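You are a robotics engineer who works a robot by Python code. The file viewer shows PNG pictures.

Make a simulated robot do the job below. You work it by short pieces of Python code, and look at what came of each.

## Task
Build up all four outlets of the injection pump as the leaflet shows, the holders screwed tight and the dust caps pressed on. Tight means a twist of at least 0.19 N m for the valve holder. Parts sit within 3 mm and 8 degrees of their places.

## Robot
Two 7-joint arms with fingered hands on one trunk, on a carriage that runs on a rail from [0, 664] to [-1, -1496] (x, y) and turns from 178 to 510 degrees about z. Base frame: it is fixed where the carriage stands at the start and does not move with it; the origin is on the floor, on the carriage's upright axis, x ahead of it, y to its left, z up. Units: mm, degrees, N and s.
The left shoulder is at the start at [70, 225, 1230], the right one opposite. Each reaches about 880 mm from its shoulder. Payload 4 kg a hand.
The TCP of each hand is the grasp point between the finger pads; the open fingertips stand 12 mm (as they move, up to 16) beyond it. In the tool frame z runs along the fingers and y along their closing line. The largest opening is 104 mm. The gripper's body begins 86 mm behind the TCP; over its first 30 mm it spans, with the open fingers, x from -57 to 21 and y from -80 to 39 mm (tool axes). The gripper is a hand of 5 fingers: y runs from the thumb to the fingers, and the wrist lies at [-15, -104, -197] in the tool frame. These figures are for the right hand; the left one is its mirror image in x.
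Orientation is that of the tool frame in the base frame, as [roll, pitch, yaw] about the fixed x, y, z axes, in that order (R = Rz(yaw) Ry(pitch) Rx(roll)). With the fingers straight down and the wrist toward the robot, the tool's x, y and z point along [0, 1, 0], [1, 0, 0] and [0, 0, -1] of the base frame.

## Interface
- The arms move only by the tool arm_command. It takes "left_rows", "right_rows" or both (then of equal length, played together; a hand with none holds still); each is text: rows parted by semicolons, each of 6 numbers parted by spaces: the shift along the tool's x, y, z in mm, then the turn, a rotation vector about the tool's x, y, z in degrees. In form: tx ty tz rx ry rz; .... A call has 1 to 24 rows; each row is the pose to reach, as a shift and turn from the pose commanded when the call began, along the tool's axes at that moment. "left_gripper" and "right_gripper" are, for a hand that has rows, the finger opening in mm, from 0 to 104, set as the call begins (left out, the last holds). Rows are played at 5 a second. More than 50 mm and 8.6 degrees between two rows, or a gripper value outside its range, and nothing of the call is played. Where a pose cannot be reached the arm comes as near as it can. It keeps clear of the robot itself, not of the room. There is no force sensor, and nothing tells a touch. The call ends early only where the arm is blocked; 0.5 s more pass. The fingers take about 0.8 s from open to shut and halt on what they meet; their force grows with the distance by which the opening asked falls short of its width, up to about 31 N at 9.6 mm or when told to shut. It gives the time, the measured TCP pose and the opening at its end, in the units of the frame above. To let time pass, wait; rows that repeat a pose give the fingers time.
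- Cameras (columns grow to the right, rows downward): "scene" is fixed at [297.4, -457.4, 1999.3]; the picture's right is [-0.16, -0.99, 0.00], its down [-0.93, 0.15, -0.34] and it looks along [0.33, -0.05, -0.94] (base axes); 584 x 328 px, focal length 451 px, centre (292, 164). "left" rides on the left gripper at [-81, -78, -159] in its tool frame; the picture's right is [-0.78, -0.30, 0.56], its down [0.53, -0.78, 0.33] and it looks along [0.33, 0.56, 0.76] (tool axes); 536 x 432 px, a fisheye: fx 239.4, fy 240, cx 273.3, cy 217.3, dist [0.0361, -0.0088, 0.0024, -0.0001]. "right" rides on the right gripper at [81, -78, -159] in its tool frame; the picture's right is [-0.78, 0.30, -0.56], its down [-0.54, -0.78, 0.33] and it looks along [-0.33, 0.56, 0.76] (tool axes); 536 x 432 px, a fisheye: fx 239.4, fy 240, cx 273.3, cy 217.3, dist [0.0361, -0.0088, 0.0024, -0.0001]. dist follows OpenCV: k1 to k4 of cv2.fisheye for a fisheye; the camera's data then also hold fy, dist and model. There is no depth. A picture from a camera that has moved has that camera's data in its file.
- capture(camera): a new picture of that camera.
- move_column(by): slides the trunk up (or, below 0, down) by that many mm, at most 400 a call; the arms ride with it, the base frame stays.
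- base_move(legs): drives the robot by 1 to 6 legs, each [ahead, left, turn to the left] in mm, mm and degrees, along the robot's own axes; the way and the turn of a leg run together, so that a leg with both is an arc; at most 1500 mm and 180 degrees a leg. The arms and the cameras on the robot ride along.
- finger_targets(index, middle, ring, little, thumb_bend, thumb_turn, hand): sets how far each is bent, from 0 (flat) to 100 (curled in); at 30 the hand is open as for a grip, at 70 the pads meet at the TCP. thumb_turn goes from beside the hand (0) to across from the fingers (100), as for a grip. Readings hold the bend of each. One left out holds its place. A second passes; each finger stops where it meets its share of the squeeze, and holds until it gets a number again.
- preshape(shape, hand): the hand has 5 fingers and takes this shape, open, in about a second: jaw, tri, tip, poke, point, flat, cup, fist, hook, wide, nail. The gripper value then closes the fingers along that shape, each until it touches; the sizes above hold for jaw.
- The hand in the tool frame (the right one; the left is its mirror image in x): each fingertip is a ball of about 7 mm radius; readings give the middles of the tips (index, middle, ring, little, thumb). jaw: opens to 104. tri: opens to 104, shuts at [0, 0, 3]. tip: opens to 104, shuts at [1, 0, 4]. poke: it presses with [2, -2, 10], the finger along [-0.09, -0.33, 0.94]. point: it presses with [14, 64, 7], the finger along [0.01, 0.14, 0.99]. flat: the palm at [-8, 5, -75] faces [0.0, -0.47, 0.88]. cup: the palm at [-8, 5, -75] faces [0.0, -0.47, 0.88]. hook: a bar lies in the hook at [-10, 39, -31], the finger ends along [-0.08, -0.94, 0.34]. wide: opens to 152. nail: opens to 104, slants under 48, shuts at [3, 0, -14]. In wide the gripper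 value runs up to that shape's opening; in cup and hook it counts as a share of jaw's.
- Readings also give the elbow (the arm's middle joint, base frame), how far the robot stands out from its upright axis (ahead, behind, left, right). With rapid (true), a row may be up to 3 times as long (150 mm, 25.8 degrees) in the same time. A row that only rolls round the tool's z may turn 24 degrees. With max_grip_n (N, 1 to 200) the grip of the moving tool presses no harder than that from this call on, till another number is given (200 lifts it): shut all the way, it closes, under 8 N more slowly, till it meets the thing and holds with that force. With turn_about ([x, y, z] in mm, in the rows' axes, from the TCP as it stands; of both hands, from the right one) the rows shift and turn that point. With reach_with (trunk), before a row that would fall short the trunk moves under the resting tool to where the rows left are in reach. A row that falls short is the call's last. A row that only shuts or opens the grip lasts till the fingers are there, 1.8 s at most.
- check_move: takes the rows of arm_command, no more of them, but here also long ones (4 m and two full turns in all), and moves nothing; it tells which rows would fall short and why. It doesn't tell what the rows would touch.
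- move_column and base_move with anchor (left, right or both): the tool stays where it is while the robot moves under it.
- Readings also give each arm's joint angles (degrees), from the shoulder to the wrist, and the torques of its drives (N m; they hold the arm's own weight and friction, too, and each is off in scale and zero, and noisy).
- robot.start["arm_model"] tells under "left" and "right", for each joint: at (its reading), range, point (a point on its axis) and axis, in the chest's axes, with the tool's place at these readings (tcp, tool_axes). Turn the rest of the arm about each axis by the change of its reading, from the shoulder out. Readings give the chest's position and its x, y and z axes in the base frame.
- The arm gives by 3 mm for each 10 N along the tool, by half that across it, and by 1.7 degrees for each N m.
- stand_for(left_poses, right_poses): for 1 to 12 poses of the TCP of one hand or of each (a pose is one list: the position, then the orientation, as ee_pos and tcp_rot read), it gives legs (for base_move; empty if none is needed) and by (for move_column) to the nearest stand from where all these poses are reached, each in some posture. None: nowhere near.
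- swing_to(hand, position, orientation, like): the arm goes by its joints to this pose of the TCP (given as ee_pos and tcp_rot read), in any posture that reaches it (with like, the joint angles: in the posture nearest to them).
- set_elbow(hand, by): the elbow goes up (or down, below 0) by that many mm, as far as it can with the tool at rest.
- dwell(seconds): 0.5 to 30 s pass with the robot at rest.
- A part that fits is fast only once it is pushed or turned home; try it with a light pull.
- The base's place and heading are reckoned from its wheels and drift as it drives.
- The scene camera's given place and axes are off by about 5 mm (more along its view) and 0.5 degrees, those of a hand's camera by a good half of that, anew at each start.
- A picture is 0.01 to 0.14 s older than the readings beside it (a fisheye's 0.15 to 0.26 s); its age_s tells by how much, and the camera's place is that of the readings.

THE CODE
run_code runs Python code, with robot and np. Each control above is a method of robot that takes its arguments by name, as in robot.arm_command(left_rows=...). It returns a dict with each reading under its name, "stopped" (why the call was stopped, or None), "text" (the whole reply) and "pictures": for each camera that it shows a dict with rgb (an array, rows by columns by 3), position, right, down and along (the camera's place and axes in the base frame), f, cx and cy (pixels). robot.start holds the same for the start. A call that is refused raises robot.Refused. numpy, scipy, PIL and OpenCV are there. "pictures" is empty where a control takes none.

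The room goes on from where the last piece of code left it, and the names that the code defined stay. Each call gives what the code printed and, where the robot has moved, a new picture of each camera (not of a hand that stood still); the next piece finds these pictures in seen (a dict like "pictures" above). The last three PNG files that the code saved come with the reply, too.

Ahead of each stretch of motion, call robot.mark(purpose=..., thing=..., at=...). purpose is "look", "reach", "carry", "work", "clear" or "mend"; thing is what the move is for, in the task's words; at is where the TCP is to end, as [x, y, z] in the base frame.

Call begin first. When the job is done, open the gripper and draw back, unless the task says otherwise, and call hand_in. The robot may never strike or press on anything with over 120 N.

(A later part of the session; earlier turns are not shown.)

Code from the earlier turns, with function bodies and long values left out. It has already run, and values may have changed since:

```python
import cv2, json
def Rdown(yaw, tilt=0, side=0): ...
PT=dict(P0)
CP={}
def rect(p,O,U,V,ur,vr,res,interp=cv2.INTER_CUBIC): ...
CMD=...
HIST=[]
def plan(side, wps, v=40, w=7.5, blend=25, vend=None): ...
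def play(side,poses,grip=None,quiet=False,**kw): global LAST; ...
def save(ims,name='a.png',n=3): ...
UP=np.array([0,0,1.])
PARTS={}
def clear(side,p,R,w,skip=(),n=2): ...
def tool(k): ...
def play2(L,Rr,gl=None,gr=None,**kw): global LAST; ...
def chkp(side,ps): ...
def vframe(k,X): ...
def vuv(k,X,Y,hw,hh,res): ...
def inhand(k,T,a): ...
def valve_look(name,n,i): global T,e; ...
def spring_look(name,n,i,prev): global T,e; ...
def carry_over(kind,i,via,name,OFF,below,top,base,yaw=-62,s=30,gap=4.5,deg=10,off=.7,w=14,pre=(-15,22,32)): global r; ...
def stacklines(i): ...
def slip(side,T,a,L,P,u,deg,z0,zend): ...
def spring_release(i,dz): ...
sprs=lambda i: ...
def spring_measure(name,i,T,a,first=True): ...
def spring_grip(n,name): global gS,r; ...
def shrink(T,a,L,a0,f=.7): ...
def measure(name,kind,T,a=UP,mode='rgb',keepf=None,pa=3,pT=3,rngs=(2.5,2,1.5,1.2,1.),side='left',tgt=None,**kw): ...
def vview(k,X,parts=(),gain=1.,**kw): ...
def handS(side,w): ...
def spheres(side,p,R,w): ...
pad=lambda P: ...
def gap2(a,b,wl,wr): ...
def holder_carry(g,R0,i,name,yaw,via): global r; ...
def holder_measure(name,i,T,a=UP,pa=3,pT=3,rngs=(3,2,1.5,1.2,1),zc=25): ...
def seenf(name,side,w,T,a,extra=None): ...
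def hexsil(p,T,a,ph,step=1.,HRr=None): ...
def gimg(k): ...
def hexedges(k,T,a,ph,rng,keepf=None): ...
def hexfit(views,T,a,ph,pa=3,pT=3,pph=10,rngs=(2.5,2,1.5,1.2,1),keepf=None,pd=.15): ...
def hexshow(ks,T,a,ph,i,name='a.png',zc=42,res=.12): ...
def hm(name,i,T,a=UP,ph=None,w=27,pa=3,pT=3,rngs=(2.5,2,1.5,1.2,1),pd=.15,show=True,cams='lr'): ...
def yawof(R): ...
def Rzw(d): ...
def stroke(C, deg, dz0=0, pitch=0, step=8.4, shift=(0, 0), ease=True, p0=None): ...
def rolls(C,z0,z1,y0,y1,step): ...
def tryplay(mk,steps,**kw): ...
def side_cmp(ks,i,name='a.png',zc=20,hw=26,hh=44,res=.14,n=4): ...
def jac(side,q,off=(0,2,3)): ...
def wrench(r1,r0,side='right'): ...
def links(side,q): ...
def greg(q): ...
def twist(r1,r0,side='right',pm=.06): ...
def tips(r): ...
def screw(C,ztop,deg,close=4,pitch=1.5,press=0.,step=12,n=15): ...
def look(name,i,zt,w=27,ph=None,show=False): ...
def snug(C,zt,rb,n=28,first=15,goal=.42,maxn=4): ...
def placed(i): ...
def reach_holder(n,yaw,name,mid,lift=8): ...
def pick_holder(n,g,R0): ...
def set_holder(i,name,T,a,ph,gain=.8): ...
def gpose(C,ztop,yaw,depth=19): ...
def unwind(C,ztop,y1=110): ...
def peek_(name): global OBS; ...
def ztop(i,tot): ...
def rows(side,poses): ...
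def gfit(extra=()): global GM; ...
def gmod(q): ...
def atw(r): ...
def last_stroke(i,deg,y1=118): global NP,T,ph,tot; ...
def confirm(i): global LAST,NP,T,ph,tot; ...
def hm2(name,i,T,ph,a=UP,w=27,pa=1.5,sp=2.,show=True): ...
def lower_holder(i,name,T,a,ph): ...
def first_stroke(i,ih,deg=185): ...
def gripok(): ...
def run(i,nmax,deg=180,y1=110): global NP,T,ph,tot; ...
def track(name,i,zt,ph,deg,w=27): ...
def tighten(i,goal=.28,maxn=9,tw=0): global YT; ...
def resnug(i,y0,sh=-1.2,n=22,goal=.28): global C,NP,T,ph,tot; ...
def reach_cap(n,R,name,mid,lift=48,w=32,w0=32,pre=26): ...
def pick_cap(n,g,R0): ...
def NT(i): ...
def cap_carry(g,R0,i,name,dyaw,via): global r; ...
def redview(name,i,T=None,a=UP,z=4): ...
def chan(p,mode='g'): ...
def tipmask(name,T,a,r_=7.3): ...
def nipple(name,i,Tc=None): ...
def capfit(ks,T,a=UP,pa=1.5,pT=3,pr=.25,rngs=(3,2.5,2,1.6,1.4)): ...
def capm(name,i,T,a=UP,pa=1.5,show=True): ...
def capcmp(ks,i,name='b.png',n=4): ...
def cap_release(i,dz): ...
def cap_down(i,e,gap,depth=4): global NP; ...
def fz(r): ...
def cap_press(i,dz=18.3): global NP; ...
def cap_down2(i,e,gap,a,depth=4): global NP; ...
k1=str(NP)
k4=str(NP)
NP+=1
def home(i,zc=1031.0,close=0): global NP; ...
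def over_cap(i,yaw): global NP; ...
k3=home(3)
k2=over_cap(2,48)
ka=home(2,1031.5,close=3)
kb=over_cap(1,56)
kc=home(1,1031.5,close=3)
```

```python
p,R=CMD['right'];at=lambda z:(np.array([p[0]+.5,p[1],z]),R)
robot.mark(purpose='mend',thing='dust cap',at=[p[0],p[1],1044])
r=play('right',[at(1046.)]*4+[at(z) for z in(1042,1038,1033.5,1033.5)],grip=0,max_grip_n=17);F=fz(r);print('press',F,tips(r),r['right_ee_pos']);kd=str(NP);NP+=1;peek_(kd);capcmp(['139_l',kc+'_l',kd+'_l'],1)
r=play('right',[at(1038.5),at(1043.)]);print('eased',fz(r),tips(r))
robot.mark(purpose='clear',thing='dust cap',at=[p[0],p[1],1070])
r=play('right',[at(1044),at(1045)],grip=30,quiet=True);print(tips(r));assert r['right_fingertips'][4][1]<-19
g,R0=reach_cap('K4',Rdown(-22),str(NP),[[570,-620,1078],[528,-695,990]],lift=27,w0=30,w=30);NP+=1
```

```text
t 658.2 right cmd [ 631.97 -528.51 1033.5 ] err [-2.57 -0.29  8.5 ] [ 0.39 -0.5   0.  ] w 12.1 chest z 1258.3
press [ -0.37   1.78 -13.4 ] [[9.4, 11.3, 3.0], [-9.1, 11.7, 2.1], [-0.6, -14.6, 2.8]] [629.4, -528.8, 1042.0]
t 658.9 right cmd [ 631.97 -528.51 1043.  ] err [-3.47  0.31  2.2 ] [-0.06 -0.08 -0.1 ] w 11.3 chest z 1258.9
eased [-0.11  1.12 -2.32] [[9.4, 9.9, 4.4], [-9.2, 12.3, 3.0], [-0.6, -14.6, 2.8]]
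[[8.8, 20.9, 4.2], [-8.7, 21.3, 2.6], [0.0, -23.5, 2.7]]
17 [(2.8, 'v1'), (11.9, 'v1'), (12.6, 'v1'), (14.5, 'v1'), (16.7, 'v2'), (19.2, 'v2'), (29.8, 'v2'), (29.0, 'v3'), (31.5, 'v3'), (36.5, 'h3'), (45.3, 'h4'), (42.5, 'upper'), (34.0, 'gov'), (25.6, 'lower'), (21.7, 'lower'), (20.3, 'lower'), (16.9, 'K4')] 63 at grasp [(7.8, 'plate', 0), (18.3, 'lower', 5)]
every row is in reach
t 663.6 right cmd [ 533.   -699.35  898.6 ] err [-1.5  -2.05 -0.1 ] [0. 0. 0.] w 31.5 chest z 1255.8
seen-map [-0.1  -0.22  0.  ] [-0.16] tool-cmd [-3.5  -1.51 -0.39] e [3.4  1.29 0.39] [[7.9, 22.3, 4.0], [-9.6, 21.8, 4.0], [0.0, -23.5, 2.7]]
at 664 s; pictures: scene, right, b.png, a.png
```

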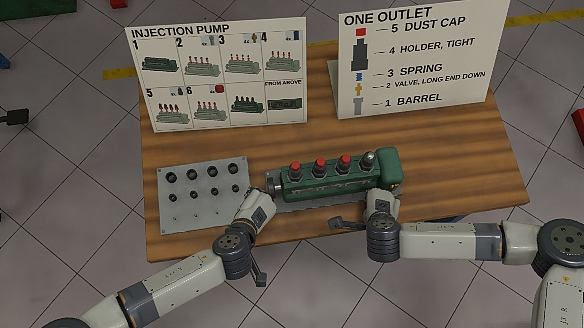

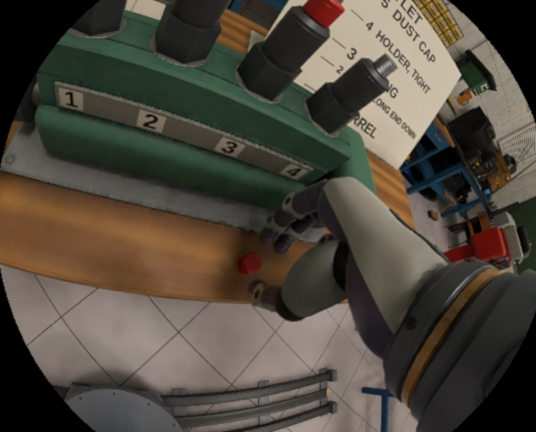

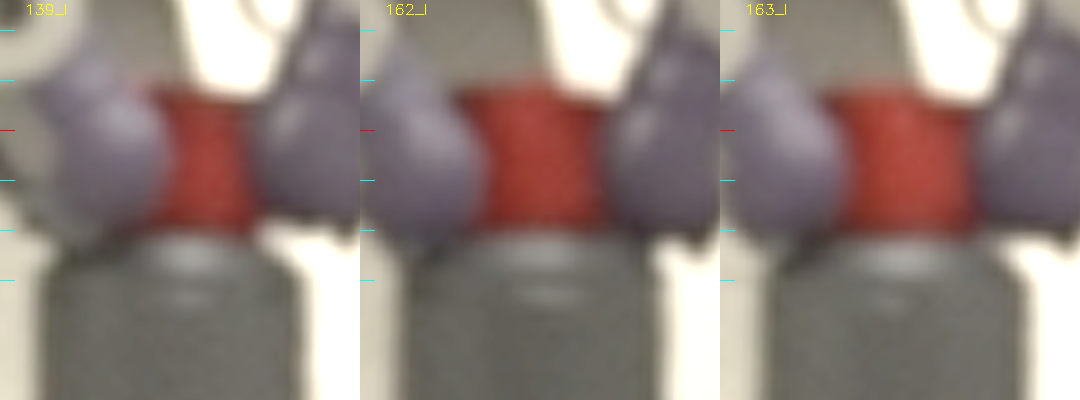

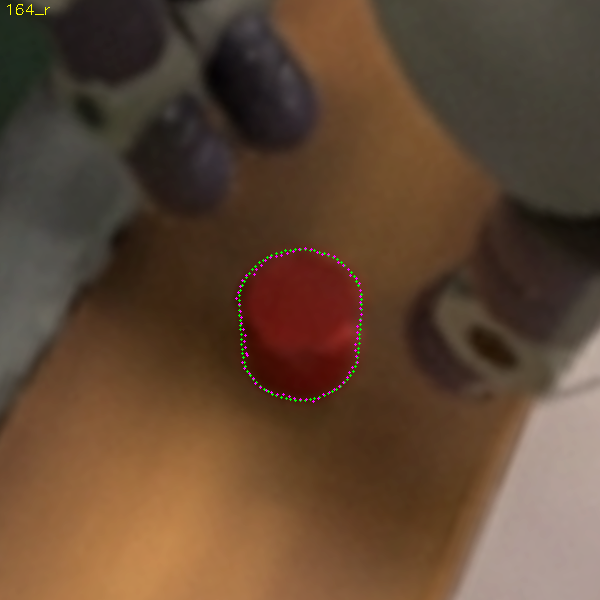

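```python
pick_cap('K4',g-[.5,0,0],R0)
Tg=cap_carry(g,R0,4,str(NP),60,[(g+[-3,0,35],R0,16),([535,-700,1020],Rzw(12)@R0,40),([570,-702,1090],Rzw(42)@R0,40)])
p,R=tool(str(NP)+'_r');T,a,N=capm(str(NP),4,p+R@[.5,0,-3.5]);redview(str(NP),4);NP+=1
```

```text
t 665.3 right cmd [ 535.9  -698.06  872.87] err [-3.2  -0.24  1.73] [0.13 0.06 0.  ] w 31.5 chest z 1255.8
t 667.0 right cmd [ 535.9  -698.06  872.87] err [-3.4  -0.64  1.83] [0.13 0.06 0.  ] w 13.2 chest z 1255.8
[[9.4, 12.9, 3.1], [-9.0, 9.0, 2.6], [0.2, -13.8, 1.8]]
F tool [-0.   0.1  0.4] M [ 0.   -0.01] cw twist -0.04 +- 0.05 d [-0.04  0.06 -0.21  0.01 -0.02  0.01 -0.03] res [-0.07 -0.03  0.09 -0.06  0.01 -0.   -0.  ]
15 [(13.7, 'plate'), (23.1, 'gov'), (25.5, 'gov'), (33.0, 'gov'), (40.3, 'gov'), (48.5, 'h4'), (46.8, 'h4'), (43.2, 'h4'), (42.3, 'v4'), (38.5, 'v4'), (28.0, 'v4'), (21.2, 'v4'), (18.3, 'v4'), (11.4, 'v4'), (8.2, 'v4')] 108
every row is in reach
t 670.4 right cmd [ 629.79 -703.11 1060.35] err [-1.89 -1.19  0.75] [-0.28  0.04 -0.3 ] w 12.8 chest z 1256.7
[[7.5, 11.9, 3.2], [-8.2, 10.1, 3.9], [0.2, -13.8, 1.8]]
nipple-map [-0.36  0.53 -0.17] ph 11.0 (was 9.1) score 0.53
tilt [0.14 1.91] bottom-N [-4.5  -0.03  5.07] top-N [-4.46  0.46 19.66] sd [0.23 0.13 0.18 0.81 1.17] dr [0.18] inhand [ 2.66 -1.05 -1.8 ] [1.13 1.02] tool-cmd [-2.38 -0.75  1.87]
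at 671 s; pictures: scene, right, a.png, b.png
```

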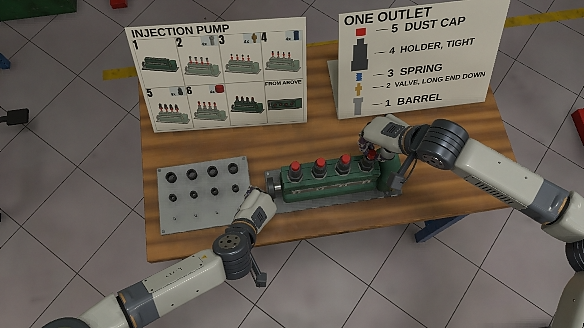

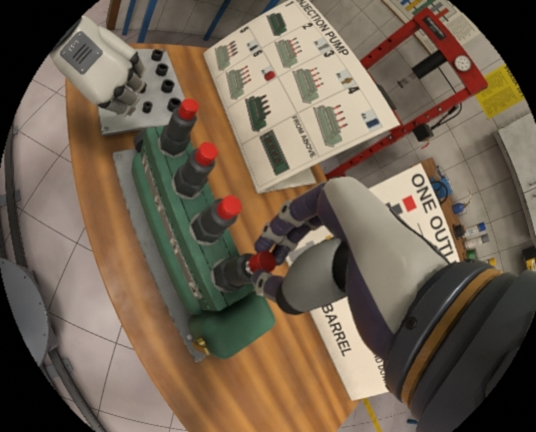

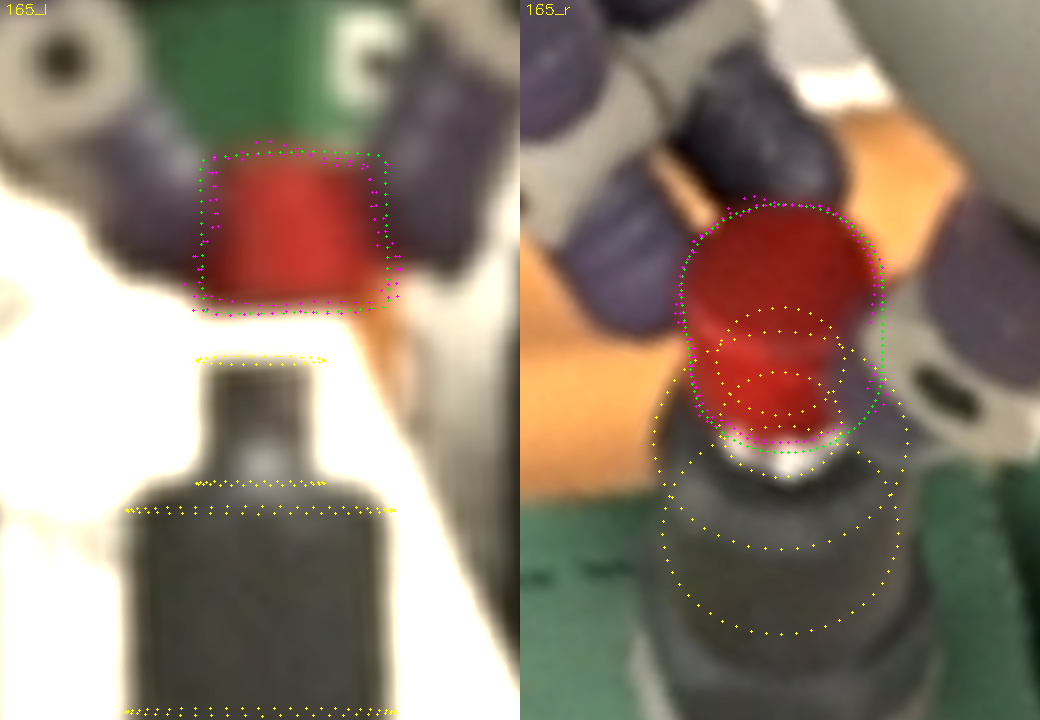

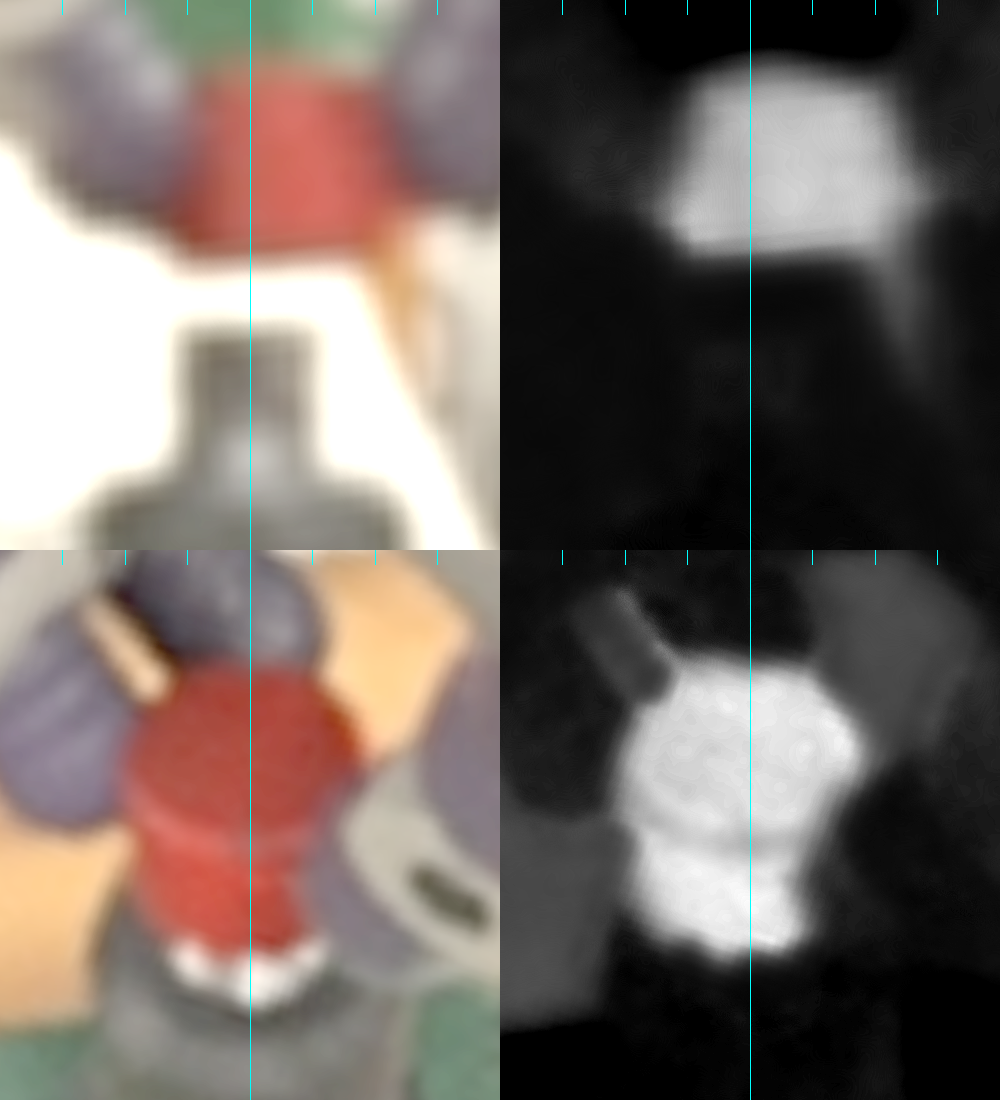

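```python
ah=(a+UP)/np.linalg.norm(a+UP)
(T,a,N),de,F=cap_down2(4,(-4.0,-.1),5.2,ah)
```

```text
t 672.2 right cmd [ 633.77 -703.19 1051.15] err [-3.07 -0.01  1.25] [-0.12  0.47 -0.2 ] w 12.1 chest z 1256.7
[ 0.78  0.02 -0.3 ] [[7.5, 11.9, 3.2], [-9.2, 9.5, 4.3], [0.2, -13.8, 1.8]]
extra error [-1.09  1.28  0.3 ]
nipple-map [-0.43  0.47  0.09] ph 10.4 (was 9.1) score 0.54
tilt [-0.14  0.95] bottom-N [ 0.04 -0.14 -4.32] top-N [ 0.01  0.1  10.28] sd [0.26 0.14 0.21 0.93 1.13] dr [0.17] inhand [ 2.28 -0.72 -1.39] [1.62 0.68] tool-cmd [-2.48 -0.97  2.35]
at 672 s; pictures: scene, right, a.png
```

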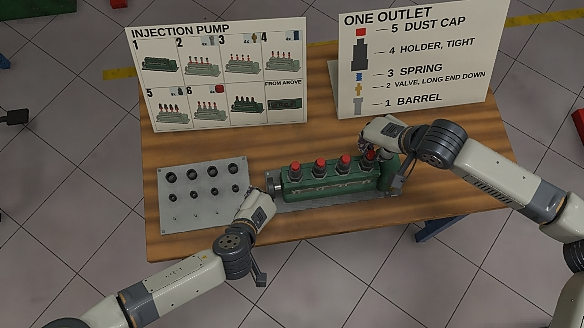

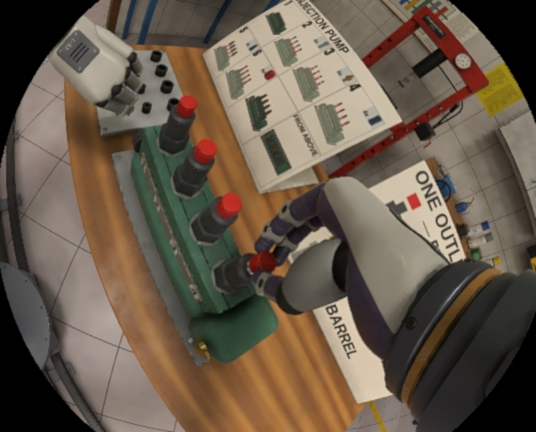

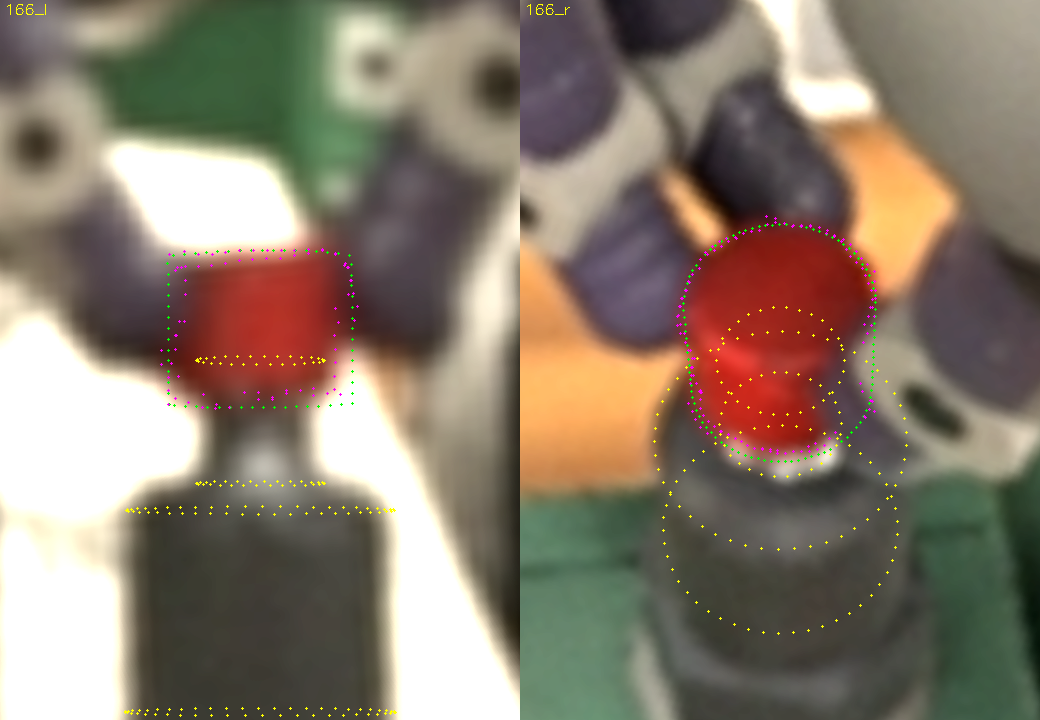

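```python
k4=home(4,1032.0);capcmp([k4+'_l'],4)
```

```text
t 673.5 right cmd [ 633.77 -703.19 1032.  ] err [-2.87 -0.51 12.7 ] [ 0.05 -0.41 -0.31] w 12.1 chest z 1256.9
press [  0.57   2.2  -16.23] [[7.3, 10.7, 3.2], [-9.4, 9.3, 3.4], [0.3, -15.2, 1.8]]
t 674.2 right cmd [ 633.77 -703.19 1042.  ] err [-2.87 -0.81  2.5 ] [-0.22  0.27 -0.2 ] w 11.2 chest z 1256.8
eased [ 0.91 -0.4  -2.43] [[7.3, 10.7, 3.2], [-9.8, 9.5, 2.7], [0.3, -15.2, 1.8]]
[[9.5, 20.7, 3.9], [-10.1, 21.2, 2.9], [-1.3, -24.2, 3.4]]
at 675 s; pictures: scene, right, b.png
```

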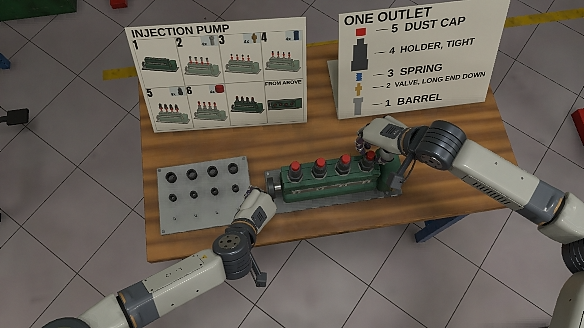

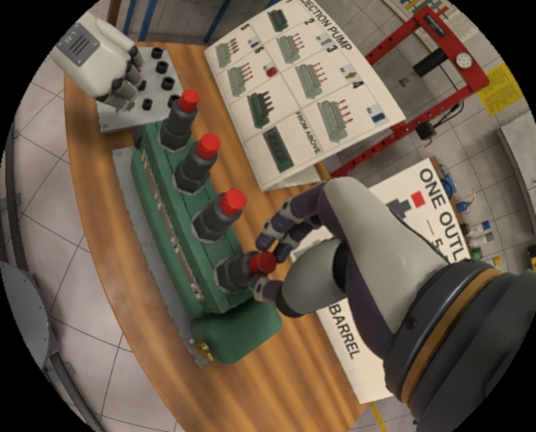

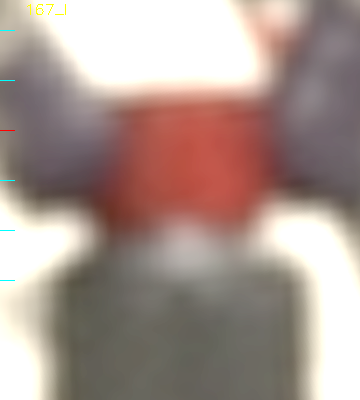

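```python
p,R=CMD['right'];tg=np.array([500,-790,1130.])
PR=plan('right',[(p+[0,0,30],R,12),(p+[-25,-25,70],R,35),(tg,Rdown(20),40)],blend=15);print([clear('right',p,R,30,(),1)[0][:2] for p,R in PR])
robot.mark(purpose='clear',thing='dust cap',at=list(tg));assert chkp('right',PR)
r=play('right',PR[:4],quiet=True) if False else play('right',PR);kf=str(NP);NP+=1;peek_(kf)
ims=[]
for i in(1,2,3,4):
    k=kf+'_l';X=PT['P%d'%i]+[0,0,27];d,U,V=vframe(k,X);im=rect(CP[k],X,U,V,(-22,22),(-46,46),.12).astype(float);im=np.clip((im/255)**.65*255*1.25,0,255).astype(np.uint8).copy()
    for z in(-10,13,47,63):
        q=vuv(k,X,PT['P%d'%i]+U*-20+[0,0,z],22,46,.12);cv2.circle(im,(int(q[0]),int(q[1])),2,(0,255,255),-1)
    ims.append(im)
    T,a=capfit([kf+'_l',kf+'_r'],NT(i)+[0,0,4.4],UP,pa=3,pT=2);print(i,'cap top-N',T-NT(i),'tilt',a[:2]*57.3,end=' ');nipple(kf,i,T)
save(ims,'a.png',4)
```

```text
[(1.6, 'v4'), (4.4, 'v4'), (13.4, 'v4'), (31.7, 'v4'), (52.9, 'v4'), (68.7, 'v4'), (93.3, 'v4'), (122.7, 'v4'), (138.4, 'v4')]
every row is in reach
t 677.4 right cmd [ 500. -790. 1130.] err [-3.  -0.6  2. ] [0.21 0.29 0.  ] w 31.2 chest z 1256.7
1 cap top-N [0.34 0.05 3.72] tilt [-0.1  -1.78] nipple-map [-0.12  0.35  0.4 ] ph 13.5 (was 14.1) score 0.67
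2 cap top-N [-0.08  0.15  3.68] tilt [-0.39 -0.71] nipple-map [-0.22  0.29  0.6 ] ph 21.5 (was 22.6) score 0.79
3 cap top-N [-0.49  0.4   3.14] tilt [ 1.29 -0.5 ] nipple-map [-0.17  0.28  0.64] ph 28.3 (was 26.6) score 0.73
4 cap top-N [-1.35  0.22  4.11] tilt [-3.5   2.64] nipple-map [-0.33  0.34  0.61] ph 9.9 (was 9.1) score 0.69
at 677 s; pictures: scene, right, a.png
```

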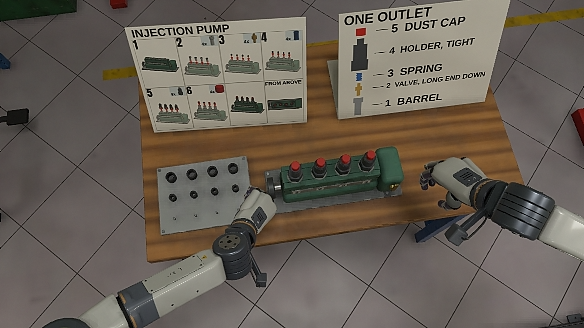

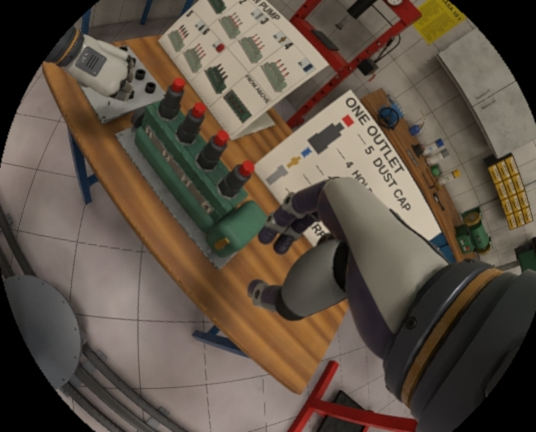

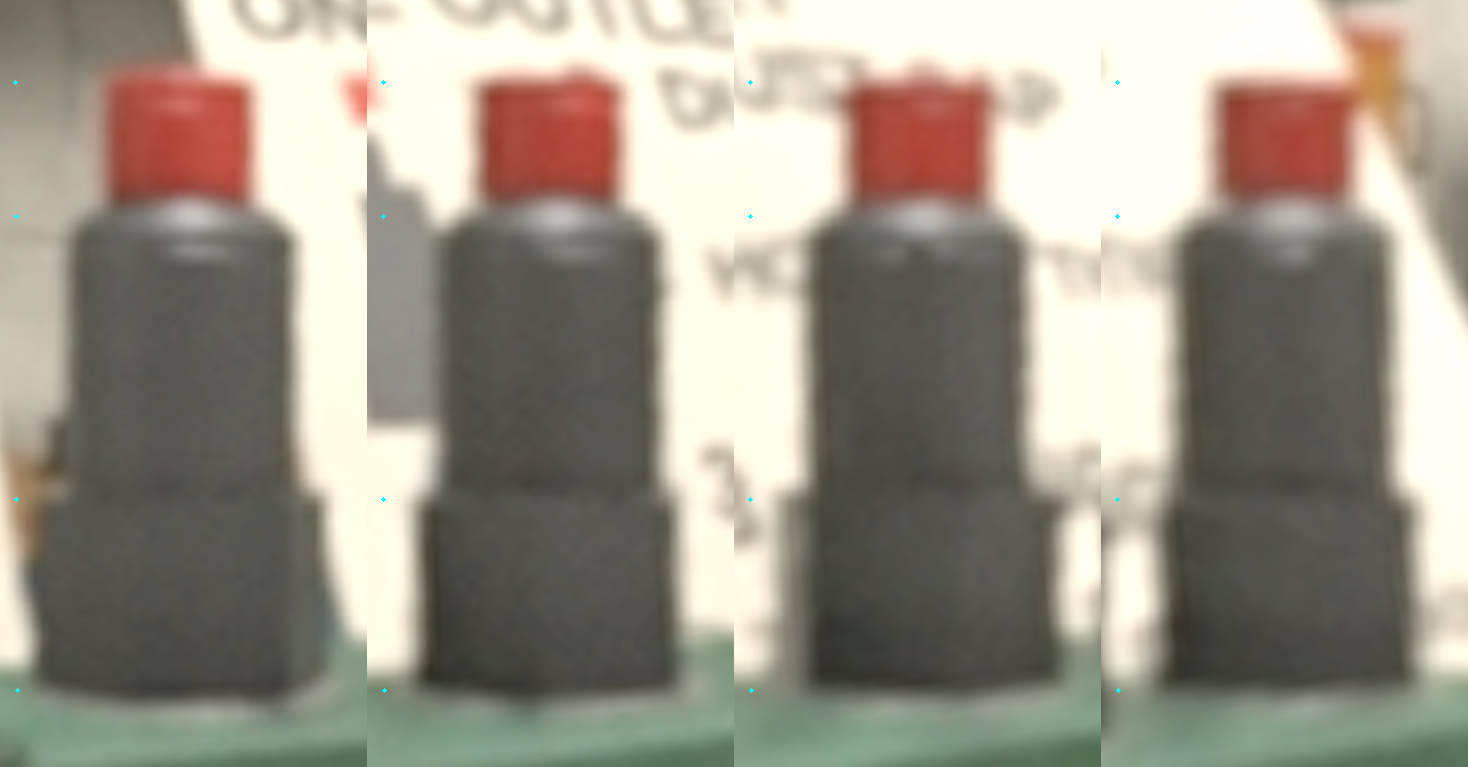

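```python
p,R=CMD['left'];tg=np.array([490,-330,1060.])
PL=plan('left',[(p+[-18,18,45],R,30),(tg,R,40)],blend=20);print([clear('left',p,R,50,(),1)[0][:2] for p,R in PL])
robot.mark(purpose='clear',thing='injection pump',at=list(tg));assert chkp('left',PL) and min(clear('left',p,R,50,(),1)[0][0] for p,R in PL)>8
r=play2(PL,[CMD['right']],gl=50,gr=50)
```

```text
[(28.3, 'disc'), (55.8, 'disc'), (90.4, 'disc'), (126.4, 'upper'), (162.6, 'upper'), (181.1, 'upper')]
every row is in reach
t 679.1 left cmd [ 490. -330. 1060.] err [ 0.7 -0.6  1.2] [-0.09 -0.16 -0.02] w 48.3 chest z 1256.7
t 679.1 right cmd [ 500. -790. 1130.] err [-3.3 -0.6  1.8] [0.09 0.35 0.1 ] w 49.3 chest z 1256.7
at 679 s; pictures: scene, right, left
```

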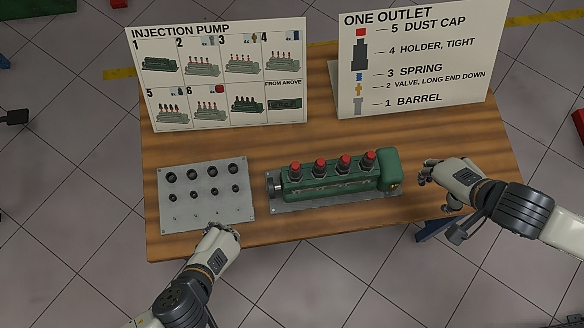

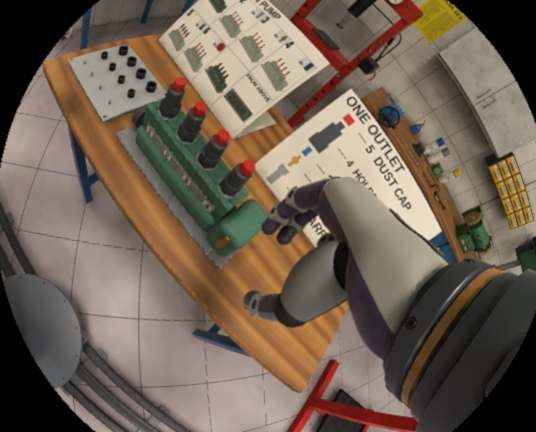

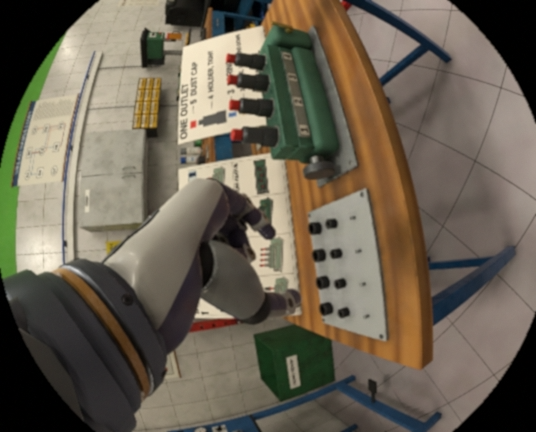

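Request:
hand_in()

```text
Handed in.
```

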